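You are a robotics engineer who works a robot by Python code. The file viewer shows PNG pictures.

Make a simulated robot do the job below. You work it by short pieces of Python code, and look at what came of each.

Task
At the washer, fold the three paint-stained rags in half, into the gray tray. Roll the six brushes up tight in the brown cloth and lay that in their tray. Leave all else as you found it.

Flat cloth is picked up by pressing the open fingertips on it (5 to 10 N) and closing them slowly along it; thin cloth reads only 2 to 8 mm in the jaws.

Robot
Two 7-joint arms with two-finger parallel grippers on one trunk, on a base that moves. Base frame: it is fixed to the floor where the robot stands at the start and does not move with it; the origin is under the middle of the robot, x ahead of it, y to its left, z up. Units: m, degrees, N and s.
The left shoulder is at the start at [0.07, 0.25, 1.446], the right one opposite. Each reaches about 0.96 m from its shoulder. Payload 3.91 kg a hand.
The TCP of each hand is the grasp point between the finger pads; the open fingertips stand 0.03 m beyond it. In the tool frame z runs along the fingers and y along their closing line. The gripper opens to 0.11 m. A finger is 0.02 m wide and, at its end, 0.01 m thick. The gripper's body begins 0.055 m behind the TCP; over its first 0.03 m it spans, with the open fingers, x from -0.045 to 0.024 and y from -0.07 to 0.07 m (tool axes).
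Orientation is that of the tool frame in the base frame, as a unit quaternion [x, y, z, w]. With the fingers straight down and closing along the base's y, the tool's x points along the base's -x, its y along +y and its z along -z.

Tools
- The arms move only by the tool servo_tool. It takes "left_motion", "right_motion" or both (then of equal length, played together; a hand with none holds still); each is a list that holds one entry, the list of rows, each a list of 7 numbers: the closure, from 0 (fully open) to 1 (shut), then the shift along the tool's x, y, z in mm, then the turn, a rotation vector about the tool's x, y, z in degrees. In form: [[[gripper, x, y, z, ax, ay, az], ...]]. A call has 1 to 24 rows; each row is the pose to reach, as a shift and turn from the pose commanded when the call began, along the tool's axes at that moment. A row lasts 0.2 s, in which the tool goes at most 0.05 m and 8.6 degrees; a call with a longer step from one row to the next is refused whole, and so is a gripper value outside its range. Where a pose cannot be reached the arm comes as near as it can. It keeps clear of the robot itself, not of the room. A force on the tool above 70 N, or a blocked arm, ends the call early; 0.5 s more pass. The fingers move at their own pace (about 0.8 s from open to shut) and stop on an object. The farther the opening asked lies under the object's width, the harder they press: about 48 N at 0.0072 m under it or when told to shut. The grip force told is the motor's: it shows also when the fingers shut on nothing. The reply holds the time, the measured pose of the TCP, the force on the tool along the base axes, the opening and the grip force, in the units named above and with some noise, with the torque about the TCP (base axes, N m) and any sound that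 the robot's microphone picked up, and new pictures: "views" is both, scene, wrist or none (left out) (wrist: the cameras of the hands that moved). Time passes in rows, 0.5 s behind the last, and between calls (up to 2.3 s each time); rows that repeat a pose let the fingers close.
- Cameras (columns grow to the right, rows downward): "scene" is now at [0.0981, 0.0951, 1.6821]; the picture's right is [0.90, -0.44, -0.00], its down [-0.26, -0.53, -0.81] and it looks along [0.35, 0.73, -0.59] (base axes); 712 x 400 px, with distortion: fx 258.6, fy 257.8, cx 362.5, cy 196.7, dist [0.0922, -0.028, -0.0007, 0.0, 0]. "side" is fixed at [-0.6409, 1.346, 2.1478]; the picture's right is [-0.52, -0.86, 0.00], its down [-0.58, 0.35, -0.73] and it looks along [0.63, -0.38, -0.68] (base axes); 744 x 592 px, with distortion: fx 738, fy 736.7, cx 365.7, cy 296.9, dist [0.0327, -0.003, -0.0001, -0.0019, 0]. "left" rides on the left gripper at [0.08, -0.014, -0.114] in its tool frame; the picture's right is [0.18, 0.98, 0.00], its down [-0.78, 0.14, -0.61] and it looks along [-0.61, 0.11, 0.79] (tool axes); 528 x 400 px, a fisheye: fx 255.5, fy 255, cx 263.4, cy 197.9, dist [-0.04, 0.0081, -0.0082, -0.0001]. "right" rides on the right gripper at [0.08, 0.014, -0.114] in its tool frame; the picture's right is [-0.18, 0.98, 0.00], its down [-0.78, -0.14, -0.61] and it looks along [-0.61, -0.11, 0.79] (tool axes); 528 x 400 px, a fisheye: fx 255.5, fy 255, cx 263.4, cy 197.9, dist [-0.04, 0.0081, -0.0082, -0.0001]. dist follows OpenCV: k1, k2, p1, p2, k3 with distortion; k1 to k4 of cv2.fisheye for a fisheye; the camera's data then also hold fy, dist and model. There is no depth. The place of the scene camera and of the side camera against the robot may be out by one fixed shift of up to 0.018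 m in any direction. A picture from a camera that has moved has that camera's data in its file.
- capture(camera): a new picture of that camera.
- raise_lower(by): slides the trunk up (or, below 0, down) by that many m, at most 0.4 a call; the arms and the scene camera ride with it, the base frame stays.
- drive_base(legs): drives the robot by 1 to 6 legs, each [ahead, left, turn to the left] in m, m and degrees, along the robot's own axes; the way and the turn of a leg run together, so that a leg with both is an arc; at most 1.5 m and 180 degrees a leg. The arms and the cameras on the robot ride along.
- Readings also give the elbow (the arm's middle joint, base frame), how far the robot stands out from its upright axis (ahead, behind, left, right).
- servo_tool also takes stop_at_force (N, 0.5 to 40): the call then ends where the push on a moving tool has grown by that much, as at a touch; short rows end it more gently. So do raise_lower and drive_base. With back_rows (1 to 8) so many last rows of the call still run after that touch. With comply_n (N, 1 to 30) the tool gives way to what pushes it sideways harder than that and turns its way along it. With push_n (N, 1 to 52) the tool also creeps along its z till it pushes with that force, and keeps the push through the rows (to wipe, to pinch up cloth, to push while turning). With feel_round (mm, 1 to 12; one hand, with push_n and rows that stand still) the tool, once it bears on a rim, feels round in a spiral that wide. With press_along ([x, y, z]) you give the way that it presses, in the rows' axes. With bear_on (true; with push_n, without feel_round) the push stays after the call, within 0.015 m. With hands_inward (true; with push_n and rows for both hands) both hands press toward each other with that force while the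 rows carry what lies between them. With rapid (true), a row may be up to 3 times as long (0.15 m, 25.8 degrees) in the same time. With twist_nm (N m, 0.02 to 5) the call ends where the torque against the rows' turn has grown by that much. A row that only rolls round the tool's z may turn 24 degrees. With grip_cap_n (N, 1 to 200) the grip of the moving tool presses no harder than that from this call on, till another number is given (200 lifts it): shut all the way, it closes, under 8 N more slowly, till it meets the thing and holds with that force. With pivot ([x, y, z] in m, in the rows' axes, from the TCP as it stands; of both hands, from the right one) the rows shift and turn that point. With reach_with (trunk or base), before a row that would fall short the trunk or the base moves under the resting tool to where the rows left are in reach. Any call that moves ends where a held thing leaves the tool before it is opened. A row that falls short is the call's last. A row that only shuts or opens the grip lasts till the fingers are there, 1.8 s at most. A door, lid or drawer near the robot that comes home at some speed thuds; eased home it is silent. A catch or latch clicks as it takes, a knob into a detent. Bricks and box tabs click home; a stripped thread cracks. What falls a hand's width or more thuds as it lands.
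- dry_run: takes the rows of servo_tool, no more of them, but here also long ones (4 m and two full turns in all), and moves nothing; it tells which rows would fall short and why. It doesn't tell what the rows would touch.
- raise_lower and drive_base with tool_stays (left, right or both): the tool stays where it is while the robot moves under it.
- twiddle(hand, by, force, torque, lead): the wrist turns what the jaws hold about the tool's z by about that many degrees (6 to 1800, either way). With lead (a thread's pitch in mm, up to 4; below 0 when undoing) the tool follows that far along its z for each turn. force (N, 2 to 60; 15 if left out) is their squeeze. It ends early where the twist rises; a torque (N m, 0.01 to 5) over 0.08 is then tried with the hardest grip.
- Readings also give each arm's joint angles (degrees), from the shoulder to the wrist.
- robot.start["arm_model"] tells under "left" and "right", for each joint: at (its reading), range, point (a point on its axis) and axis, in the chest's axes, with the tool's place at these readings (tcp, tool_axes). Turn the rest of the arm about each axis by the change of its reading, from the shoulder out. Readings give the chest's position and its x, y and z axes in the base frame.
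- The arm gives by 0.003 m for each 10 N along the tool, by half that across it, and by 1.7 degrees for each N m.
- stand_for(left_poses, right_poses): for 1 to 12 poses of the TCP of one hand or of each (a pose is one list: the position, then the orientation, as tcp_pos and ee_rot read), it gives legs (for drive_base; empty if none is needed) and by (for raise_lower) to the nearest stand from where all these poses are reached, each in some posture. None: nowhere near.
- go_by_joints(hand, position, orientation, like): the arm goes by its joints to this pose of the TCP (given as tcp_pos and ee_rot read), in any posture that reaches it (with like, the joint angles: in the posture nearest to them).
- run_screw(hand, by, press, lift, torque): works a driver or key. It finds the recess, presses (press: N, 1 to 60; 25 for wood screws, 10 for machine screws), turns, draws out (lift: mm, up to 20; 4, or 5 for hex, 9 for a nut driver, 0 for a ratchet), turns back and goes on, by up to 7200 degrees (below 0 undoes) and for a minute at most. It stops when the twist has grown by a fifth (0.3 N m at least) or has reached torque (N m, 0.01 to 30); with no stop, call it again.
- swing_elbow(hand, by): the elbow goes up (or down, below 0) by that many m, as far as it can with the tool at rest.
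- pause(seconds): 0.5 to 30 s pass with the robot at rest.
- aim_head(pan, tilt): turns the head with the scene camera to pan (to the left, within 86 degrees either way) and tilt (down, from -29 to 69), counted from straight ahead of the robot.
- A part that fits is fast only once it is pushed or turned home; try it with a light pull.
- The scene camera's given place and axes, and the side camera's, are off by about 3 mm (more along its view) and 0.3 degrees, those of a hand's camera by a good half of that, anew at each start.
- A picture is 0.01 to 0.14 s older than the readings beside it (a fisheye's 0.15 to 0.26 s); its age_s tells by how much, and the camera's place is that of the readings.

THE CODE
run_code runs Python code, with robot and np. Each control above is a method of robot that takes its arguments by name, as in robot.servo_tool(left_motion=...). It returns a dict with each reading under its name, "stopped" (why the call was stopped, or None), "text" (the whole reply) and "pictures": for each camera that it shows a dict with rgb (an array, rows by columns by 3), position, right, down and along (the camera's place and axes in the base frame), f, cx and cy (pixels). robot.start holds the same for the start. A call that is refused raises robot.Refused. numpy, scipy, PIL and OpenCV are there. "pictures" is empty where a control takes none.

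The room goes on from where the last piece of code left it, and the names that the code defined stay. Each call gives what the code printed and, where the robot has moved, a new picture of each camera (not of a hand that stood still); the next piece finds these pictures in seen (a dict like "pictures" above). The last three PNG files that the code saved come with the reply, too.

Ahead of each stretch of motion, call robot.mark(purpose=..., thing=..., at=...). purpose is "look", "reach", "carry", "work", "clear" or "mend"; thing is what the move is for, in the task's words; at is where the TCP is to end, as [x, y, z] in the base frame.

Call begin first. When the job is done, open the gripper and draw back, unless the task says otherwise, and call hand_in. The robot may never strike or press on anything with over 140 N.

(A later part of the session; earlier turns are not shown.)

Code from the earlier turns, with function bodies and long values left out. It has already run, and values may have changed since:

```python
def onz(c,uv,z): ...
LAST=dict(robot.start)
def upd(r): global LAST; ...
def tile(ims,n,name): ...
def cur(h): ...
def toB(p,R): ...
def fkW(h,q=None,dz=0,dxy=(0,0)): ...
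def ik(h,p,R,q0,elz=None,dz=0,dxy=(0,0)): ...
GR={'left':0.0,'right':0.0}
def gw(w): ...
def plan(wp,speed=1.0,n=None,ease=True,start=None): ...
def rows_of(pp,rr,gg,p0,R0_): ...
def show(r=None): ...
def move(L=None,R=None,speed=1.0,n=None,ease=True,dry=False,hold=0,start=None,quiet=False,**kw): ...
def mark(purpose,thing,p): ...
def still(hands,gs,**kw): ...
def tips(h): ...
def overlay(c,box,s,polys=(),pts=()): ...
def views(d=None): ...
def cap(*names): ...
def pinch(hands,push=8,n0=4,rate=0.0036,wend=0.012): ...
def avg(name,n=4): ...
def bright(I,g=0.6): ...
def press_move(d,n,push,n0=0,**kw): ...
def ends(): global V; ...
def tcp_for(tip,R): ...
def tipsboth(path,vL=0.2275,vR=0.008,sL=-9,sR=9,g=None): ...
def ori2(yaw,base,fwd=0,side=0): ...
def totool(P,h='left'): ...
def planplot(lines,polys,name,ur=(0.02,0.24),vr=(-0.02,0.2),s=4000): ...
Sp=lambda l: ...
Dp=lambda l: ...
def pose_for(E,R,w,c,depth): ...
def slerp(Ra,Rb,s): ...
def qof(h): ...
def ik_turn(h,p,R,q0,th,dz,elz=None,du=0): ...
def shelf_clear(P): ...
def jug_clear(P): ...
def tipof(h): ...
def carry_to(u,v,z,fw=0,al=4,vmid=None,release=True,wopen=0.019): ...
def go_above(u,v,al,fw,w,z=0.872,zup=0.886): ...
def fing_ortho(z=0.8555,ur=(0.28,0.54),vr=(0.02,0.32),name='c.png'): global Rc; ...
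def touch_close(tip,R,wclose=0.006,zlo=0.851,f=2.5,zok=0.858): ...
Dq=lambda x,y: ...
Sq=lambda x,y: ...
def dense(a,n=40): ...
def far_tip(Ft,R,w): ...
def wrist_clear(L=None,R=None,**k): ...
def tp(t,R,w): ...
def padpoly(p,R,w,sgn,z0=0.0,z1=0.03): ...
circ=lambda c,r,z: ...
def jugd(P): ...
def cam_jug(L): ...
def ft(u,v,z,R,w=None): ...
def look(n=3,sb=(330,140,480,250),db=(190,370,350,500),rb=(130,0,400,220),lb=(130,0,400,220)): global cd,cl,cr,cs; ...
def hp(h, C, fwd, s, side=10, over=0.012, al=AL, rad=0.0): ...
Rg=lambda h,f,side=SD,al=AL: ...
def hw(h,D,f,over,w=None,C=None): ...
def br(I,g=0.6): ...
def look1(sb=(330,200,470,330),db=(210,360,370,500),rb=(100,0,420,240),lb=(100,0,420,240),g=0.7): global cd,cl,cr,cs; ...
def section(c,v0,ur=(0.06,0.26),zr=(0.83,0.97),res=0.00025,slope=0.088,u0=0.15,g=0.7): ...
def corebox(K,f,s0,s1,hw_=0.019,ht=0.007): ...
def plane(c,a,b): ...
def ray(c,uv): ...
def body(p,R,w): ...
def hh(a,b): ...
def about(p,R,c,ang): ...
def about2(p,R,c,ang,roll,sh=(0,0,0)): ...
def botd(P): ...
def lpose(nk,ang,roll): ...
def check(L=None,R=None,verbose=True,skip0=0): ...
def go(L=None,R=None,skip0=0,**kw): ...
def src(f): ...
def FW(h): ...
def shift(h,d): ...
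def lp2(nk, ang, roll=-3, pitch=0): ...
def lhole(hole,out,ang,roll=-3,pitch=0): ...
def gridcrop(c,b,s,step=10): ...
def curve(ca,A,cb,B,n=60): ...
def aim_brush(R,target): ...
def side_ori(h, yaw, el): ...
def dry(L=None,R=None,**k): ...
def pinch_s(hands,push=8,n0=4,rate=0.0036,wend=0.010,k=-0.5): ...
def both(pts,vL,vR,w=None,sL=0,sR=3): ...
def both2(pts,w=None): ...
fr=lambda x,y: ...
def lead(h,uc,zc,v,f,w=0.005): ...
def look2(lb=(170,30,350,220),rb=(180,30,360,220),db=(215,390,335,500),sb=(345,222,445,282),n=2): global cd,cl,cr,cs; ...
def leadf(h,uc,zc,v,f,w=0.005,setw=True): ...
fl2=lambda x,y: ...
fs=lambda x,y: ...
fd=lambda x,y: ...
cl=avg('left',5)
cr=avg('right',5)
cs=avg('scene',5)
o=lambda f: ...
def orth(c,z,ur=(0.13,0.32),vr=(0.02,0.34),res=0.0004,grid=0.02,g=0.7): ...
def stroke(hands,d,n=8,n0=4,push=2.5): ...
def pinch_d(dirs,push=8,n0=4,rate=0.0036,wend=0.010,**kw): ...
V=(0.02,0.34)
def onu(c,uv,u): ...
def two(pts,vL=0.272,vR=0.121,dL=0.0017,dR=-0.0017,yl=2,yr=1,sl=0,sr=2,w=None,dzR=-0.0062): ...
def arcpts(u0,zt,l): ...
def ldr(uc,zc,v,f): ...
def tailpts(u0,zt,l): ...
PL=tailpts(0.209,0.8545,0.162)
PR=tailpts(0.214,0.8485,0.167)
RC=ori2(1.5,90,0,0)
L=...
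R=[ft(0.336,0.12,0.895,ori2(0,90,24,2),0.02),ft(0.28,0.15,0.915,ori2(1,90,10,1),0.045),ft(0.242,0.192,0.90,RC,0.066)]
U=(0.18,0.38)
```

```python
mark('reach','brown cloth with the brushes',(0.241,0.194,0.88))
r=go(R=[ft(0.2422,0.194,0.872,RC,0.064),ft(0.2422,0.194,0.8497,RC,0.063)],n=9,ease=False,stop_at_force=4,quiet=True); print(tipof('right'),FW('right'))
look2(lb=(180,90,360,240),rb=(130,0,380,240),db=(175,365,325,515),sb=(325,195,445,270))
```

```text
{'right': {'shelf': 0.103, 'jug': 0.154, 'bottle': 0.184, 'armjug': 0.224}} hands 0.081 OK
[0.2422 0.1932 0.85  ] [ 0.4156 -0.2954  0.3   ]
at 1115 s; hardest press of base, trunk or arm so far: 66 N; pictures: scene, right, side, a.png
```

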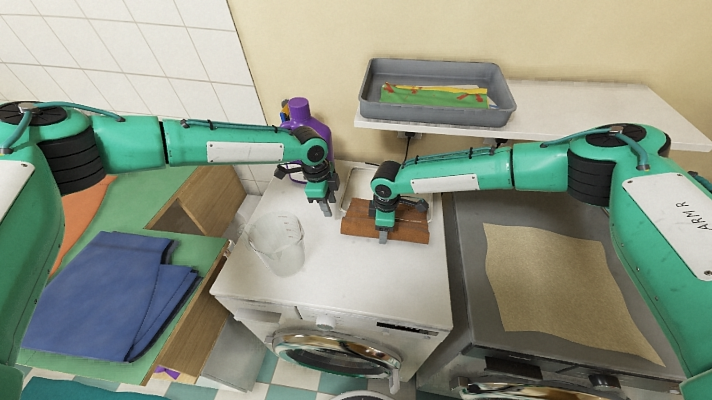

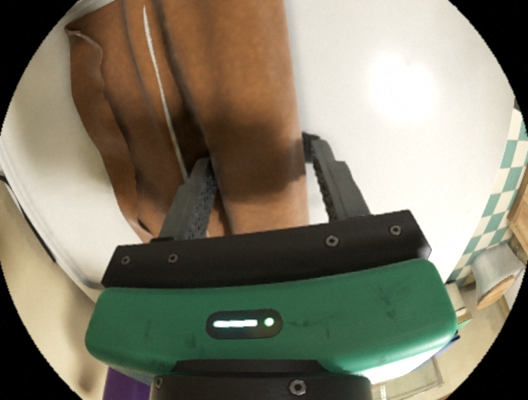

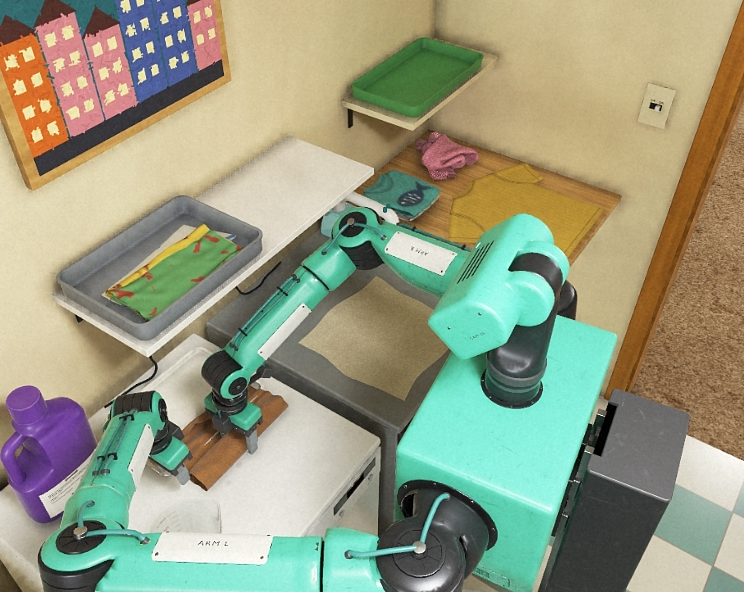

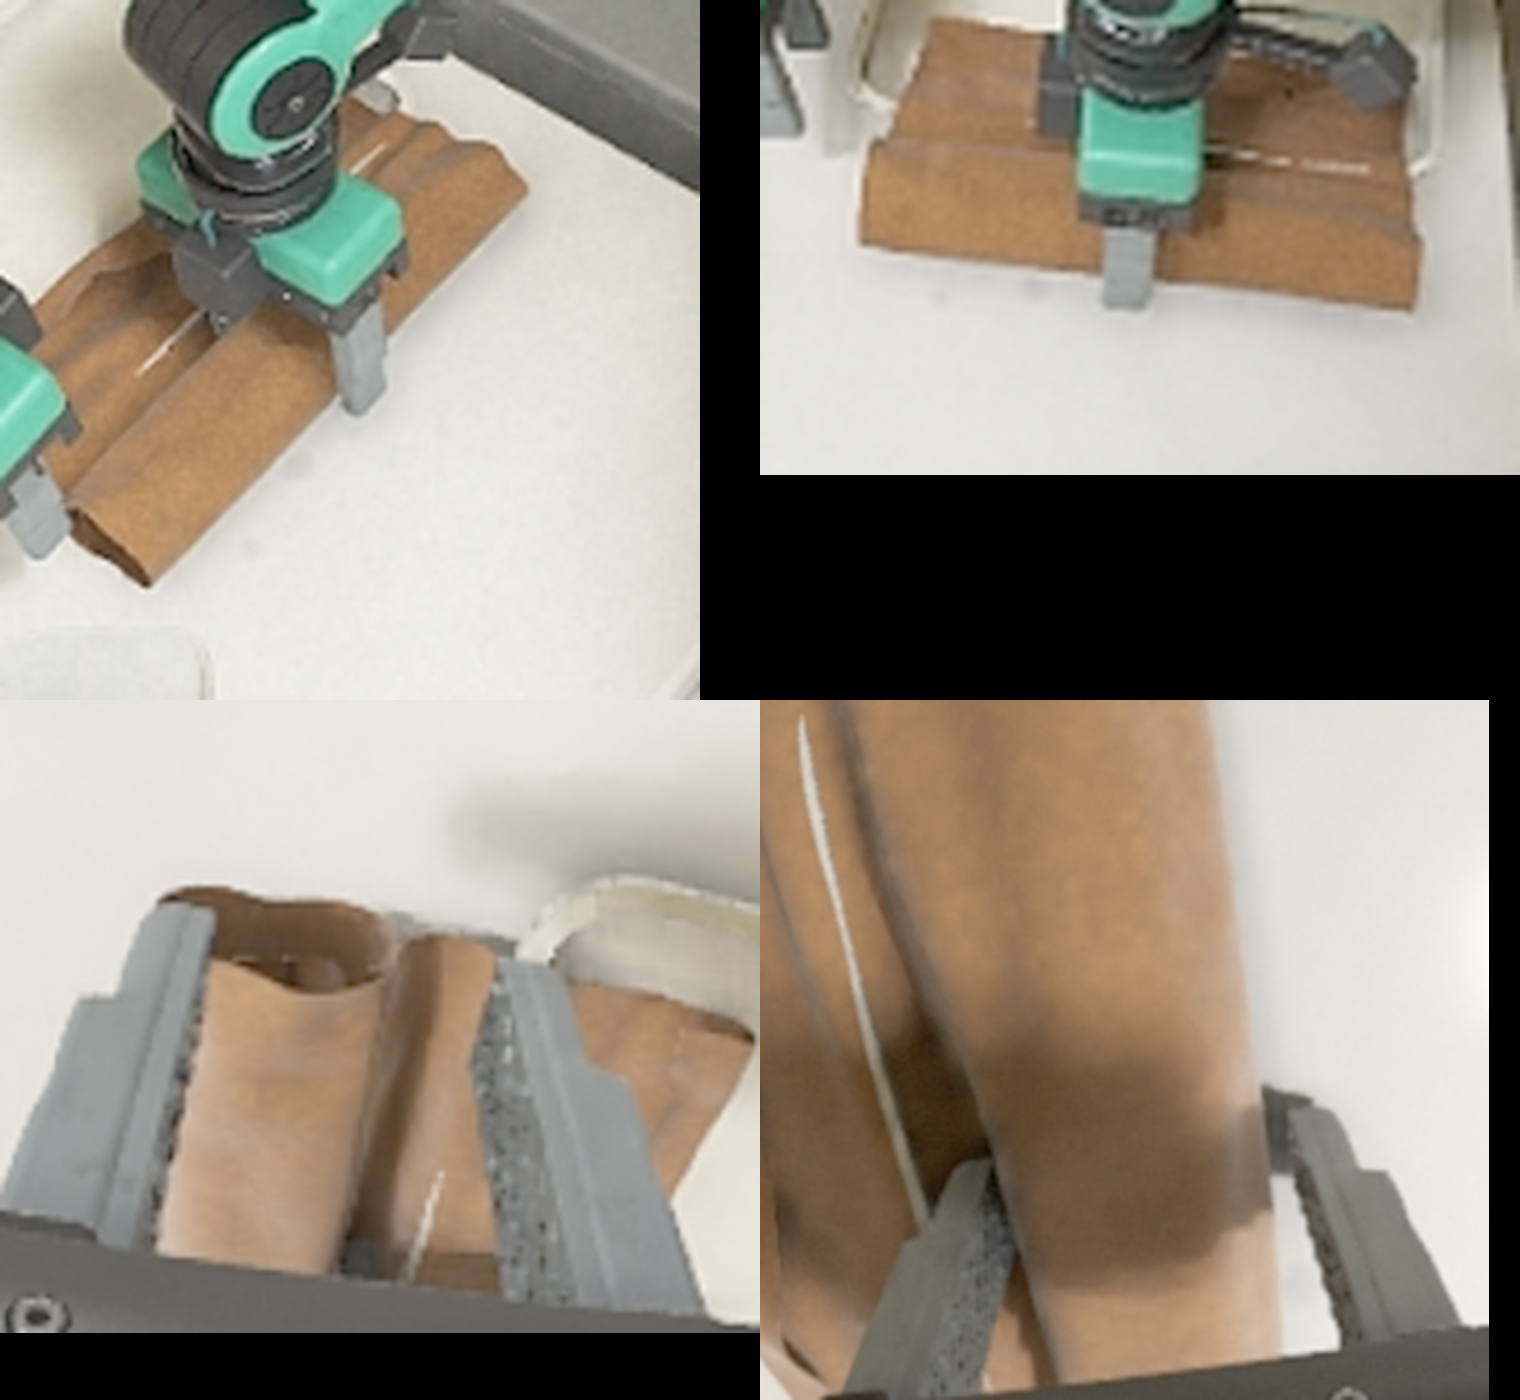

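```python
r=go(R=[ft(0.2475,0.194,0.8503,RC,0.050)],n=5,ease=False,grip_cap_n=16,quiet=True)
print(LAST['right_grip_width'],LAST['right_grip_force'])
r=still(['right'],[1.0],grip_cap_n=16)
look2(lb=(180,90,360,240),rb=(130,0,380,240),db=(175,365,325,515),sb=(325,195,445,270))
```

```text
{'right': {'shelf': 0.113, 'jug': 0.156, 'bottle': 0.181, 'armjug': 0.217}} hands 0.087 OK
0.0484 0.6
L [0.2539 0.3589 0.9595] z [-0.   -0.14 -0.99] y [ 1. -0. -0.] F [ 0.5  0.4 -0.4] w 0.0412 gf 0.1 q [  89   27 -111   86   97  -63  -42] el [0.01 0.64 1.28]
R [0.245  0.1943 0.8805] z [ 0. -0. -1.] y [-1.   -0.02 -0.  ] F [-3.9 -0.6 -0.5] w 0.0389 gf 13.2 q [  83   18 -114   83   86  -64  -16] el [ 0.14 -0.12  1.24]
t 1117.5 chest z 1.2927 stopped None ["right joints allow a turn about the tool's z of: [190.0, -150.0]", 'hardest press of base, trunk or arm so far: 66 N', 'stops so far: 3, the hardest at 72 N']
at 1119 s; hardest press of base, trunk or arm so far: 66 N; pictures: scene, right, side, a.png
```

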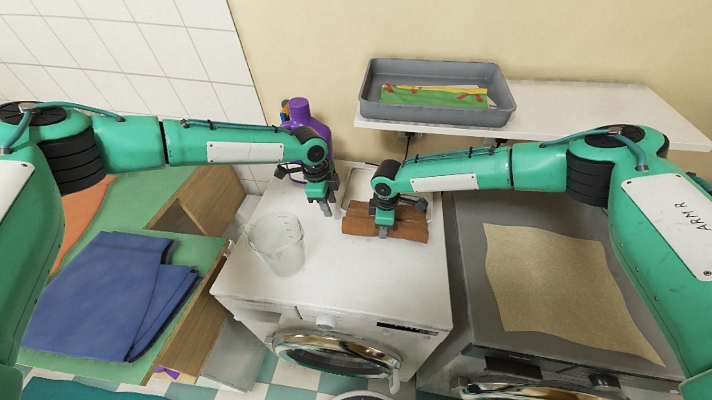

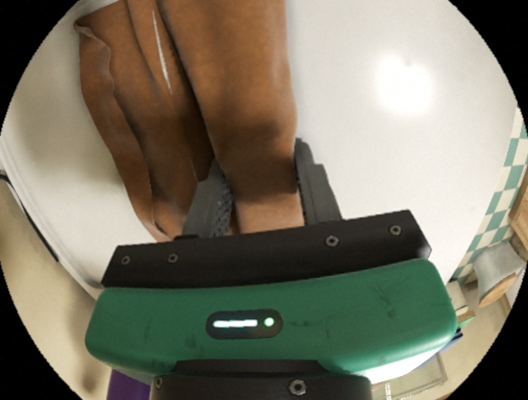

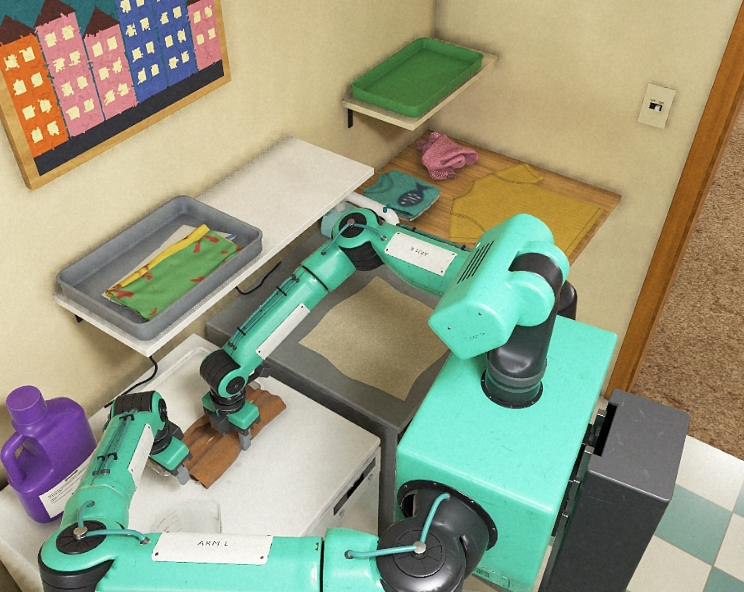

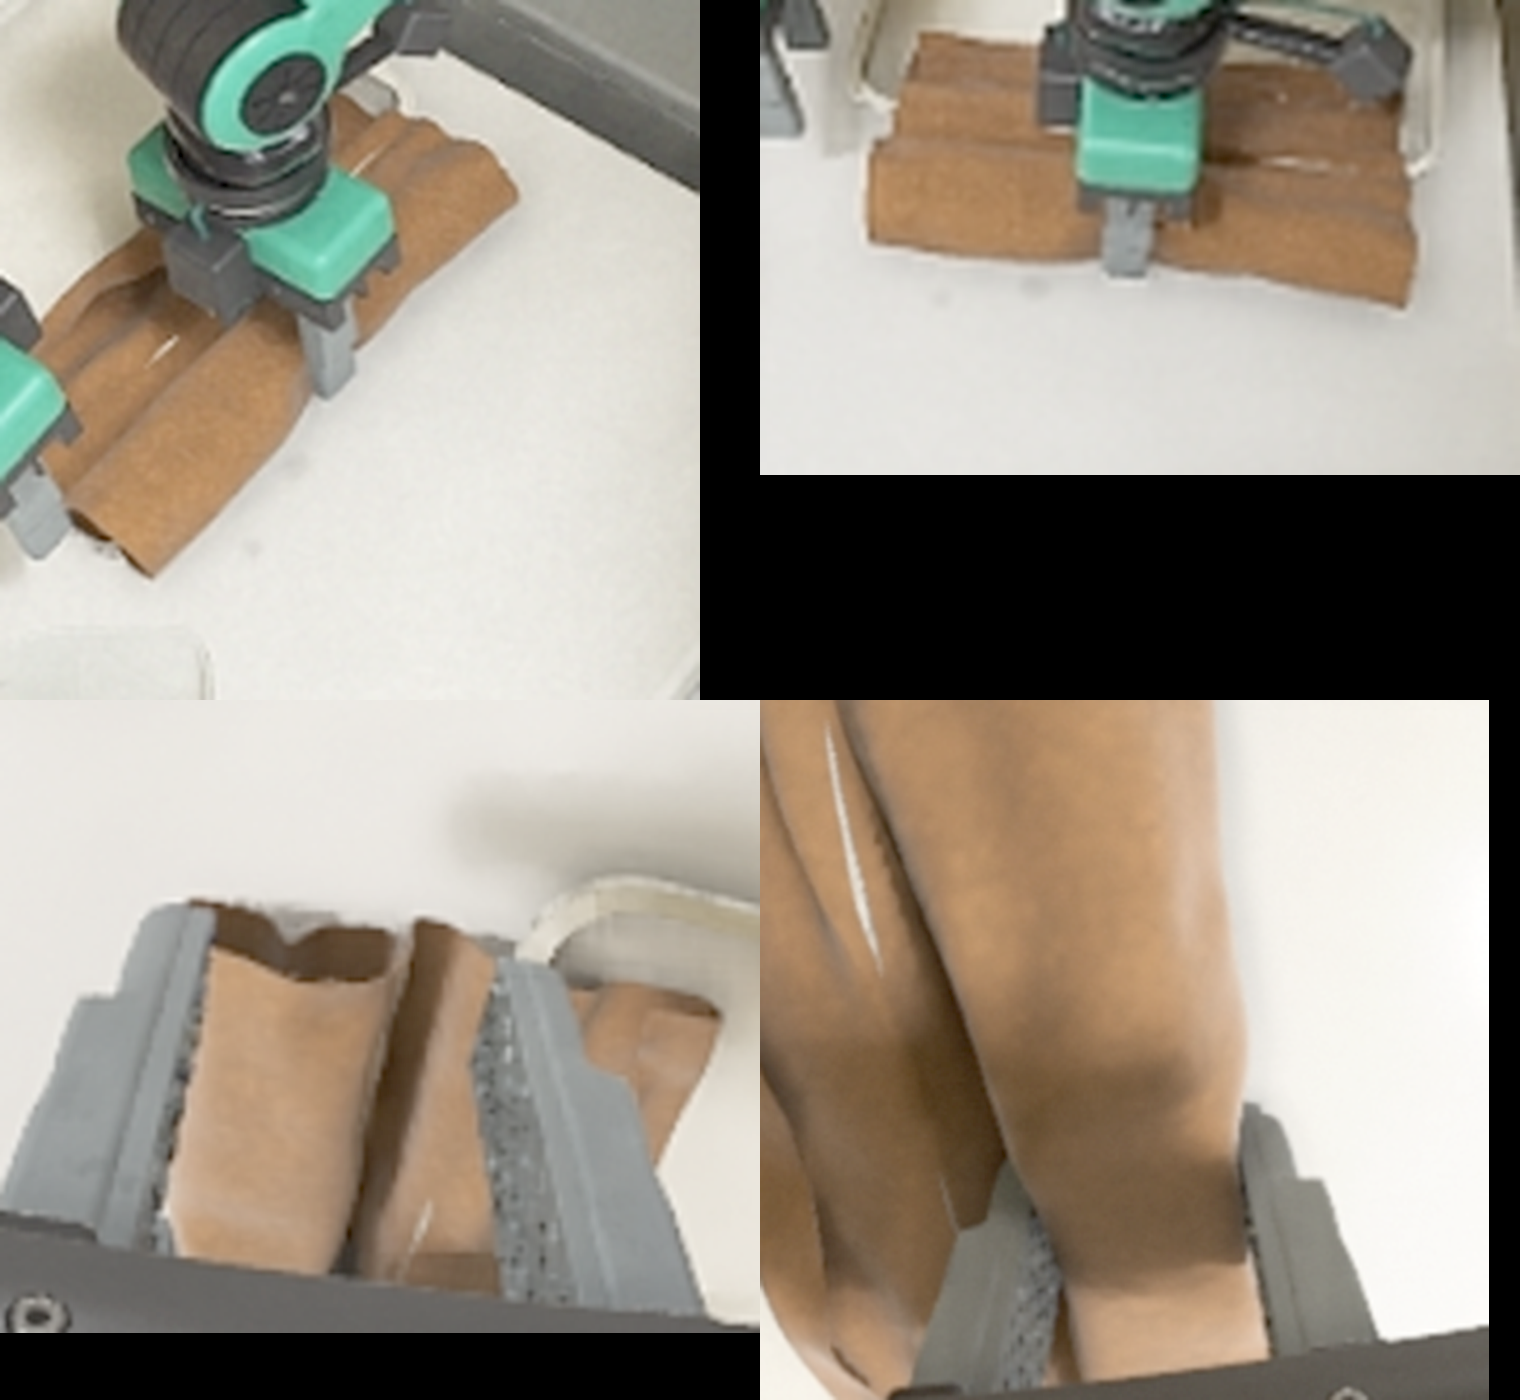

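```python
r=upd(robot.pause(seconds=0.5)); show(r); print(LAST['right_mean force'] if 'right_mean force' in r else '', tipof('right'))
o=lambda f,y=1.5: ori2(y,90,f,0)
def carry(uend,fe,zend):
    return [ft(0.243,0.194,0.882,o(1)),ft(0.243,0.194,0.917,o(4)),ft(0.275,0.194,0.922,o(fe*0.7)),ft(0.322,0.193,0.895,o(fe+2)),ft(uend,0.1925,zend,o(fe))]
for ue,fe in [(0.345,6),(0.345,10),(0.35,12),(0.355,15)]:
    print(ue,fe,end=' '); check(R=carry(ue,fe,0.86))
```

```text
L [0.2543 0.3587 0.959 ] z [-0.   -0.14 -0.99] y [ 1. -0. -0.] F [ 0.5  0.3 -0.5] w 0.0412 gf 0.0 q [  89   27 -111   86   97  -63  -42] el [0.01 0.64 1.28]
R [0.2476 0.1945 0.8801] z [ 0. -0. -1.] y [-1.   -0.02 -0.  ] F [ 0.4 -0.3  1. ] w 0.0389 gf 13.3 q [  83   18 -114   83   86  -63  -16] el [ 0.14 -0.12  1.24]
t 1120.8 chest z 1.2927 stopped None ['hardest press of base, trunk or arm so far: 66 N', 'stops so far: 3, the hardest at 72 N']
[0.48, -0.08, 1.04] [0.2477 0.1945 0.8501]
0.345 6 {'right': {'shelf': 0.05, 'jug': 0.153, 'bottle': 0.152, 'armjug': 0.227}} hands 0.08 NOT OK
0.345 10 {'right': {'shelf': 0.065, 'jug': 0.153, 'bottle': 0.154, 'armjug': 0.227}} hands 0.08 NOT OK
0.35 12 {'right': {'shelf': 0.069, 'jug': 0.153, 'bottle': 0.154, 'armjug': 0.227}} hands 0.08 OK
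0.355 15 {'right': {'shelf': 0.076, 'jug': 0.153, 'bottle': 0.154, 'armjug': 0.223}} hands 0.08 OK
at 1121 s; hardest press of base, trunk or arm so far: 66 N; pictures: scene, side
```

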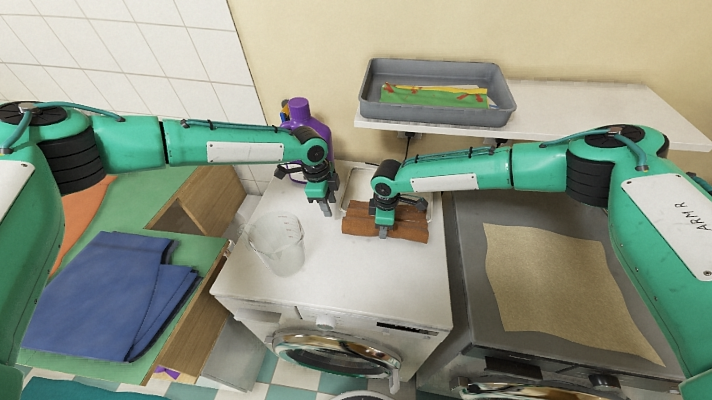

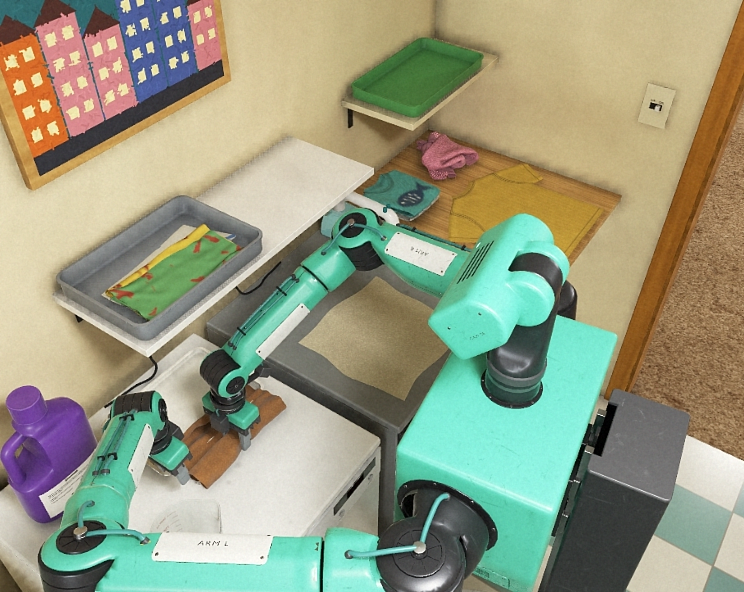

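```python
mark('carry','brown cloth with the brushes',(0.346,0.1925,0.89))
Rw=[ft(0.243,0.194,0.885,o(1)),ft(0.240,0.194,0.924,o(5)),ft(0.272,0.194,0.922,o(12)),ft(0.322,0.193,0.892,o(16)),ft(0.353,0.1925,0.8625,o(14))]
r=go(R=Rw,n=14,grip_cap_n=16)
print(tipof('right'))
look2(lb=(200,90,480,260),rb=(130,0,400,240),db=(115,335,305,495),sb=(325,165,445,250))
```

```text
{'right': {'shelf': 0.076, 'jug': 0.15, 'bottle': 0.154, 'armjug': 0.227}} hands 0.08 OK
L [0.2538 0.3589 0.9594] z [-0.   -0.14 -0.99] y [ 1. -0. -0.] F [ 0.6  0.4 -0.3] w 0.0412 gf 0.1 q [  90   27 -111   86   97  -63  -42] el [0.01 0.64 1.28]
R [0.345  0.1937 0.8982] z [ 0.24  0.01 -0.97] y [-0.97 -0.03 -0.24] F [-3.6 -0.9 15.1] w 0.0264 gf 13.7 q [  85   15 -115   73   78  -58  -18] el [ 0.14 -0.1   1.25]
t 1124.6 chest z 1.292 stopped None ["right joints allow a turn about the tool's z of: [200.0, -150.0]", 'hardest press of base, trunk or arm so far: 66 N', 'stops so far: 3, the hardest at 72 N']
[0.3522 0.194  0.8691]
at 1126 s; hardest press of base, trunk or arm so far: 66 N; pictures: scene, right, side, a.png
```

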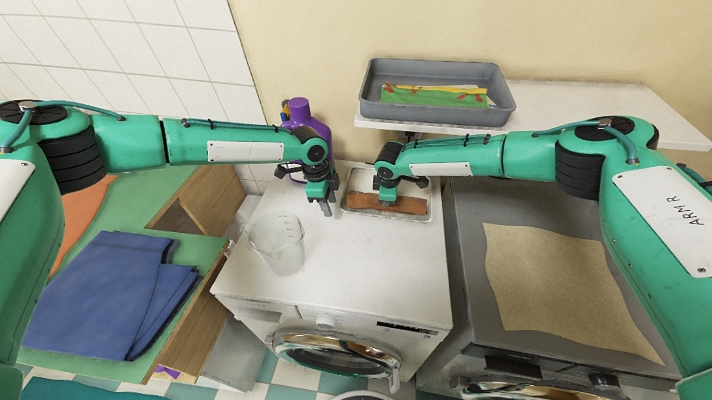

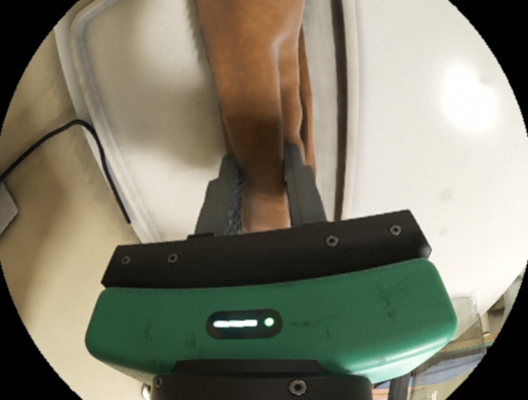

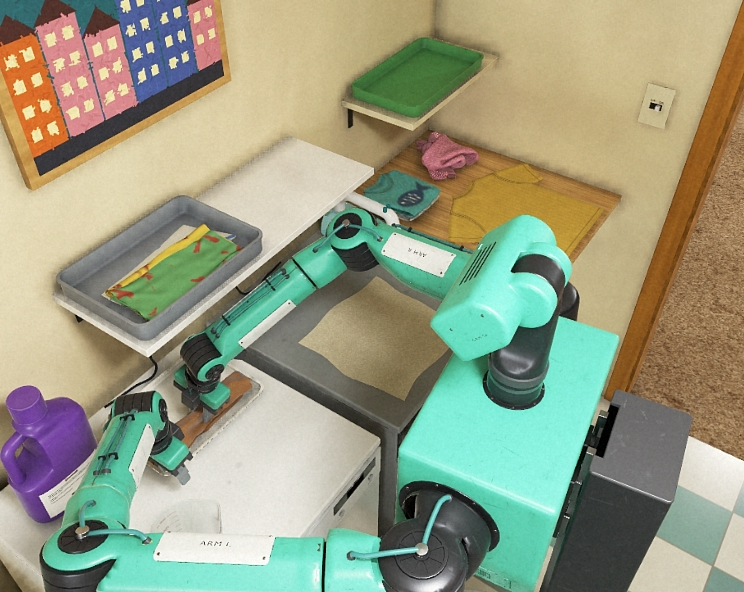

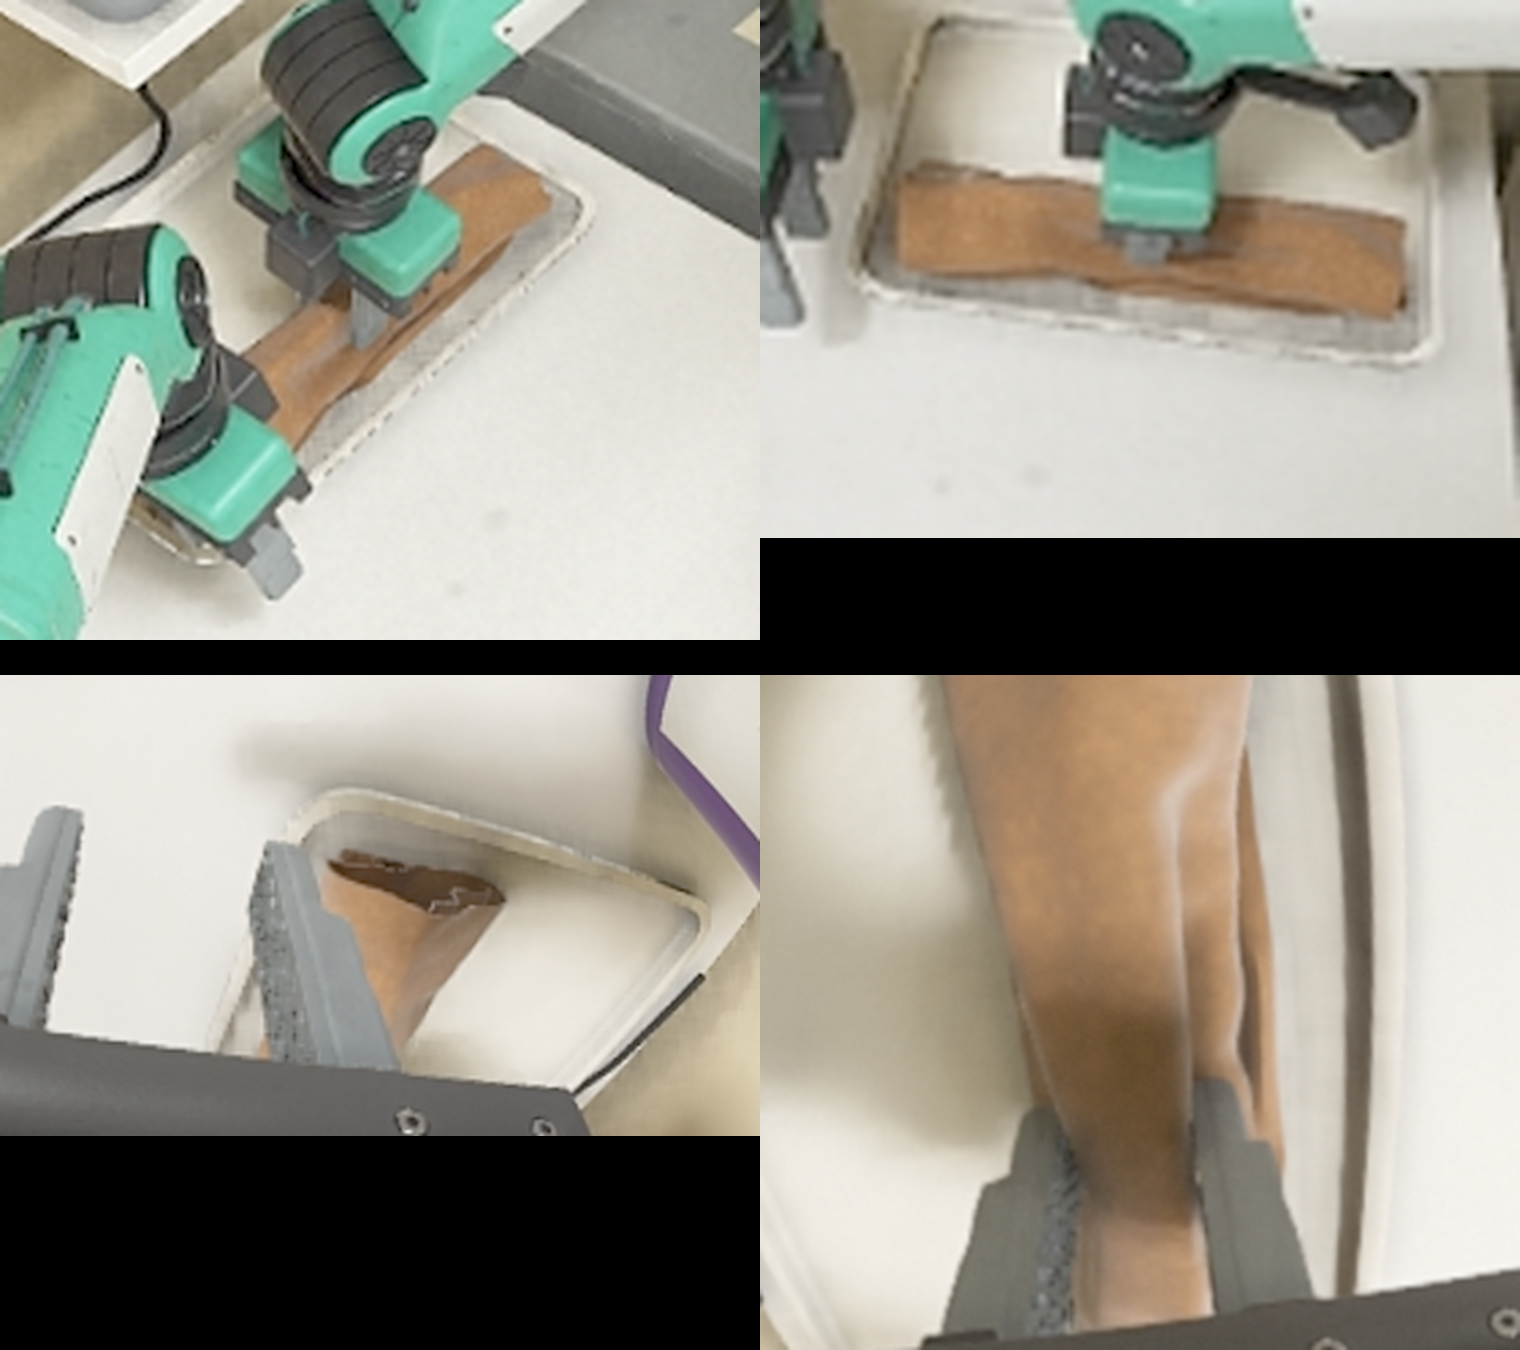

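```python
r=move(R=shift('right',(-0.0005,0,0.0068)),n=2,grip_cap_n=16)
print(tipof('right'))
look2(lb=(280,110,400,220),rb=(160,0,370,240),db=(145,345,285,475),sb=(335,180,440,230),n=3)
```

```text
L [0.2543 0.3588 0.9595] z [-0.   -0.14 -0.99] y [ 1. -0. -0.] F [ 0.5  0.3 -0.5] w 0.0412 gf 0.1 q [  90   27 -111   86   97  -63  -42] el [0.01 0.64 1.28]
R [0.3433 0.1929 0.8995] z [ 0.24  0.01 -0.97] y [-0.97 -0.03 -0.25] F [-5.7 -0.1  1.6] w 0.0261 gf 13.2 q [  85   16 -115   74   77  -58  -18] el [ 0.14 -0.11  1.25]
t 1126.5 chest z 1.2918 stopped None ["right joints allow a turn about the tool's z of: [200.0, -150.0]", 'hardest press of base, trunk or arm so far: 66 N', 'stops so far: 3, the hardest at 72 N']
[0.3507 0.1932 0.8704]
at 1128 s; hardest press of base, trunk or arm so far: 66 N; pictures: scene, side, a.png
```

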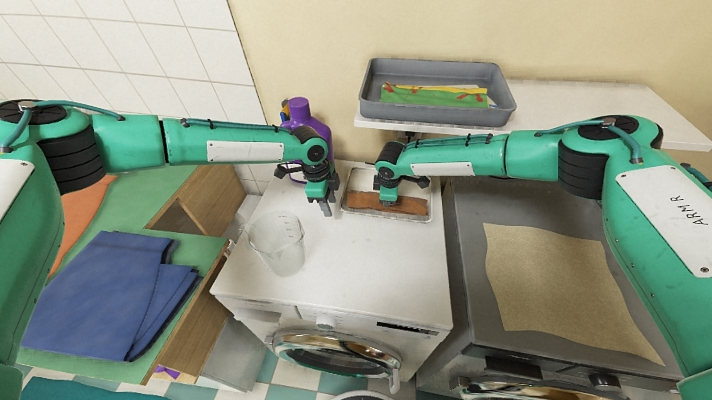

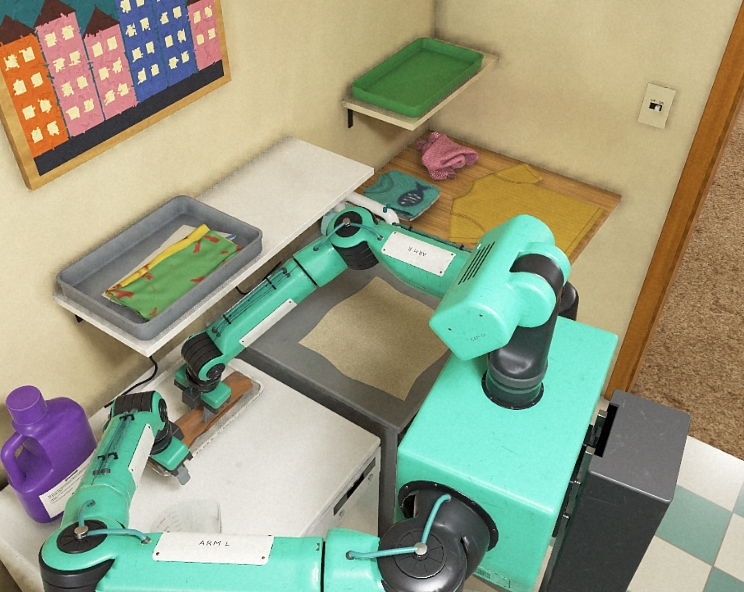

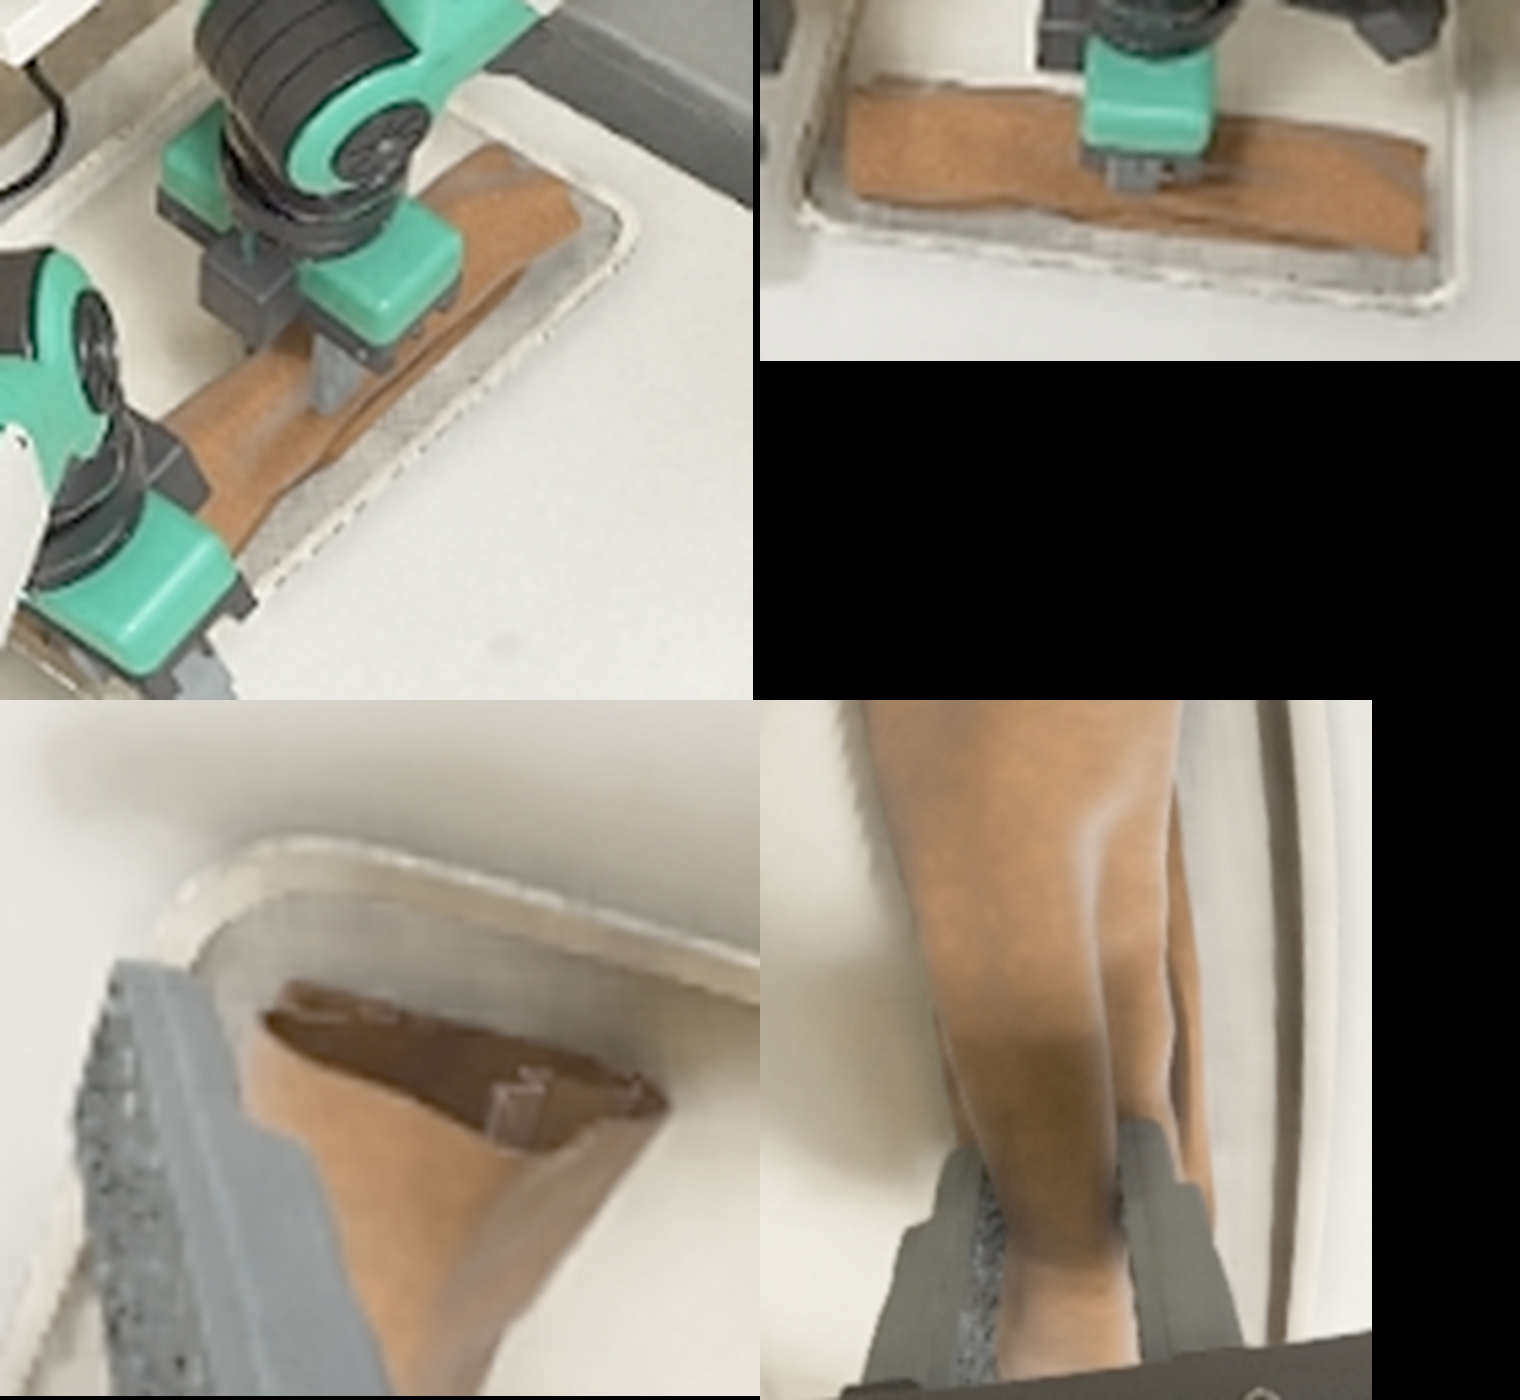

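```python
print(tipof('right'), tipof('left'))
look2(None,None,(145,345,285,475),(335,180,440,230),2) if False else None
```

```text
[0.3507 0.1932 0.8704] [0.2543 0.3546 0.9298]
at 1128 s; hardest press of base, trunk or arm so far: 66 N; pictures: none, as the robot has not moved
```

```python
look2((170,30,350,220),(130,30,400,260),(145,345,285,475),(335,180,440,230),2)
print(FW('right'), GR)
```

```text
[-5.7267 -0.0675  1.6   ] {'left': 0.6363636363636364, 'right': 1.0}
at 1132 s; hardest press of base, trunk or arm so far: 66 N; pictures: a.png
```

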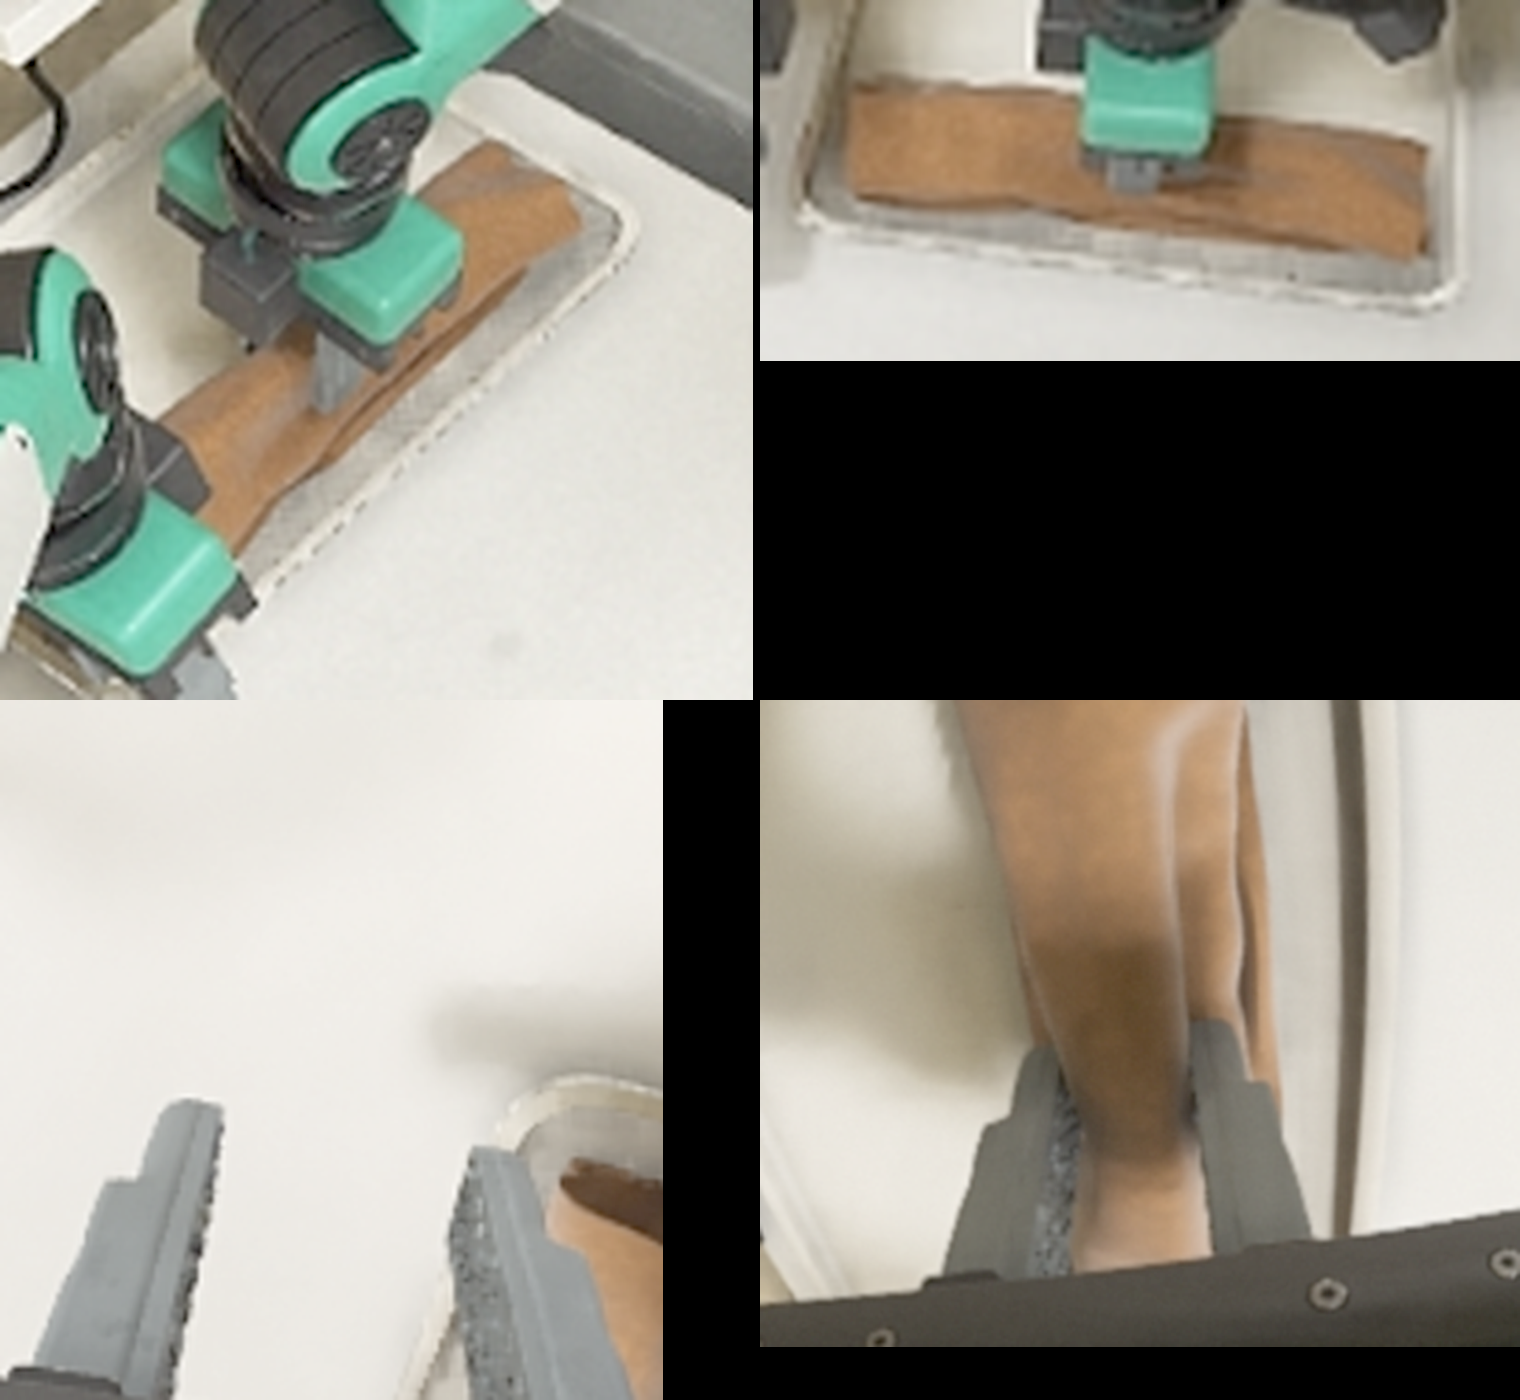

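```python
r=upd(robot.pause(seconds=0.6)); show(r); print(FW('right'),FW('left')); print(r['text'][:1500])
```

```text
L [0.2538 0.3588 0.9596] z [-0.   -0.14 -0.99] y [ 1. -0. -0.] F [ 0.4  0.2 -0.5] w 0.0412 gf 0.1 q [  90   27 -111   86   97  -63  -42] el [0.01 0.64 1.28]
R [0.3429 0.1927 0.8999] z [ 0.24  0.01 -0.97] y [-0.97 -0.03 -0.24] F [-3.6  0.2  3.3] w 0.0258 gf 14.6 q [  85   16 -115   74   78  -58  -18] el [ 0.14 -0.11  1.25]
t 1134.8 chest z 1.2918 stopped None ['hardest press of base, trunk or arm so far: 66 N', 'stops so far: 3, the hardest at 72 N']
[-3.6345  0.2016  3.3   ] [ 0.3963  0.1514 -0.5   ]
time_s: 1134.8
left_tcp_pos: [0.2362, 1.2622, 0.9596]
left_ee_rot: [0.543, 0.837, -0.039, 0.059]
left_wrist_force: [0.3, 0.3, -0.5]
left_mean force: [0.37, 0.33, -0.39]
left_wrist_torque: [-0.03, 0.03, -0.02]
left_grip_width: 0.0412
left_grip_force: 0.1
left_joint angles: [89.7, 27.2, -111.0, 85.8, 97.0, -62.7, -42.0]
left_elbow: [-0.0961, 1.419, 1.283]
right_tcp_pos: [0.3853, 1.1469, 0.8999]
right_ee_rot: [0.841, -0.527, 0.064, -0.104]
right_wrist_force: [-3.4, -1.3, 3.3]
right_mean force: [-5.35, -2.58, 3.07]
right_wrist_torque: [0.01, 0.11, 0.0]
right_grip_width: 0.0258
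right_grip_force: 14.6
right_joint angles: [85.0, 15.6, -114.7, 73.8, 77.6, -58.3, -17.7]
right_elbow: [0.326, 0.7919, 1.2499]
trunk travel left (down, up): [-0.728, 0.212]
robot x, y, heading: [-0.2399, 0.8365, 32.1]
stands out: [0.74, 0.29, 0.5, 0.43]
chest position: [-0.2394, 0.8389, 1.2918]
chest axes: [[0.8469, 0.5317, -0.0035], [-0.5317, 0.8469, -0.0005], [0.0027, 0.0023, 1.0]]
head pan, tilt: [0.0, 48.0]
hardest press of base, trunk or arm so far: 66 N
stops so far: 3, the hardest at 72 N
at 1135 s; hardest press of base, trunk or arm so far: 66 N; pictures: scene, side
```

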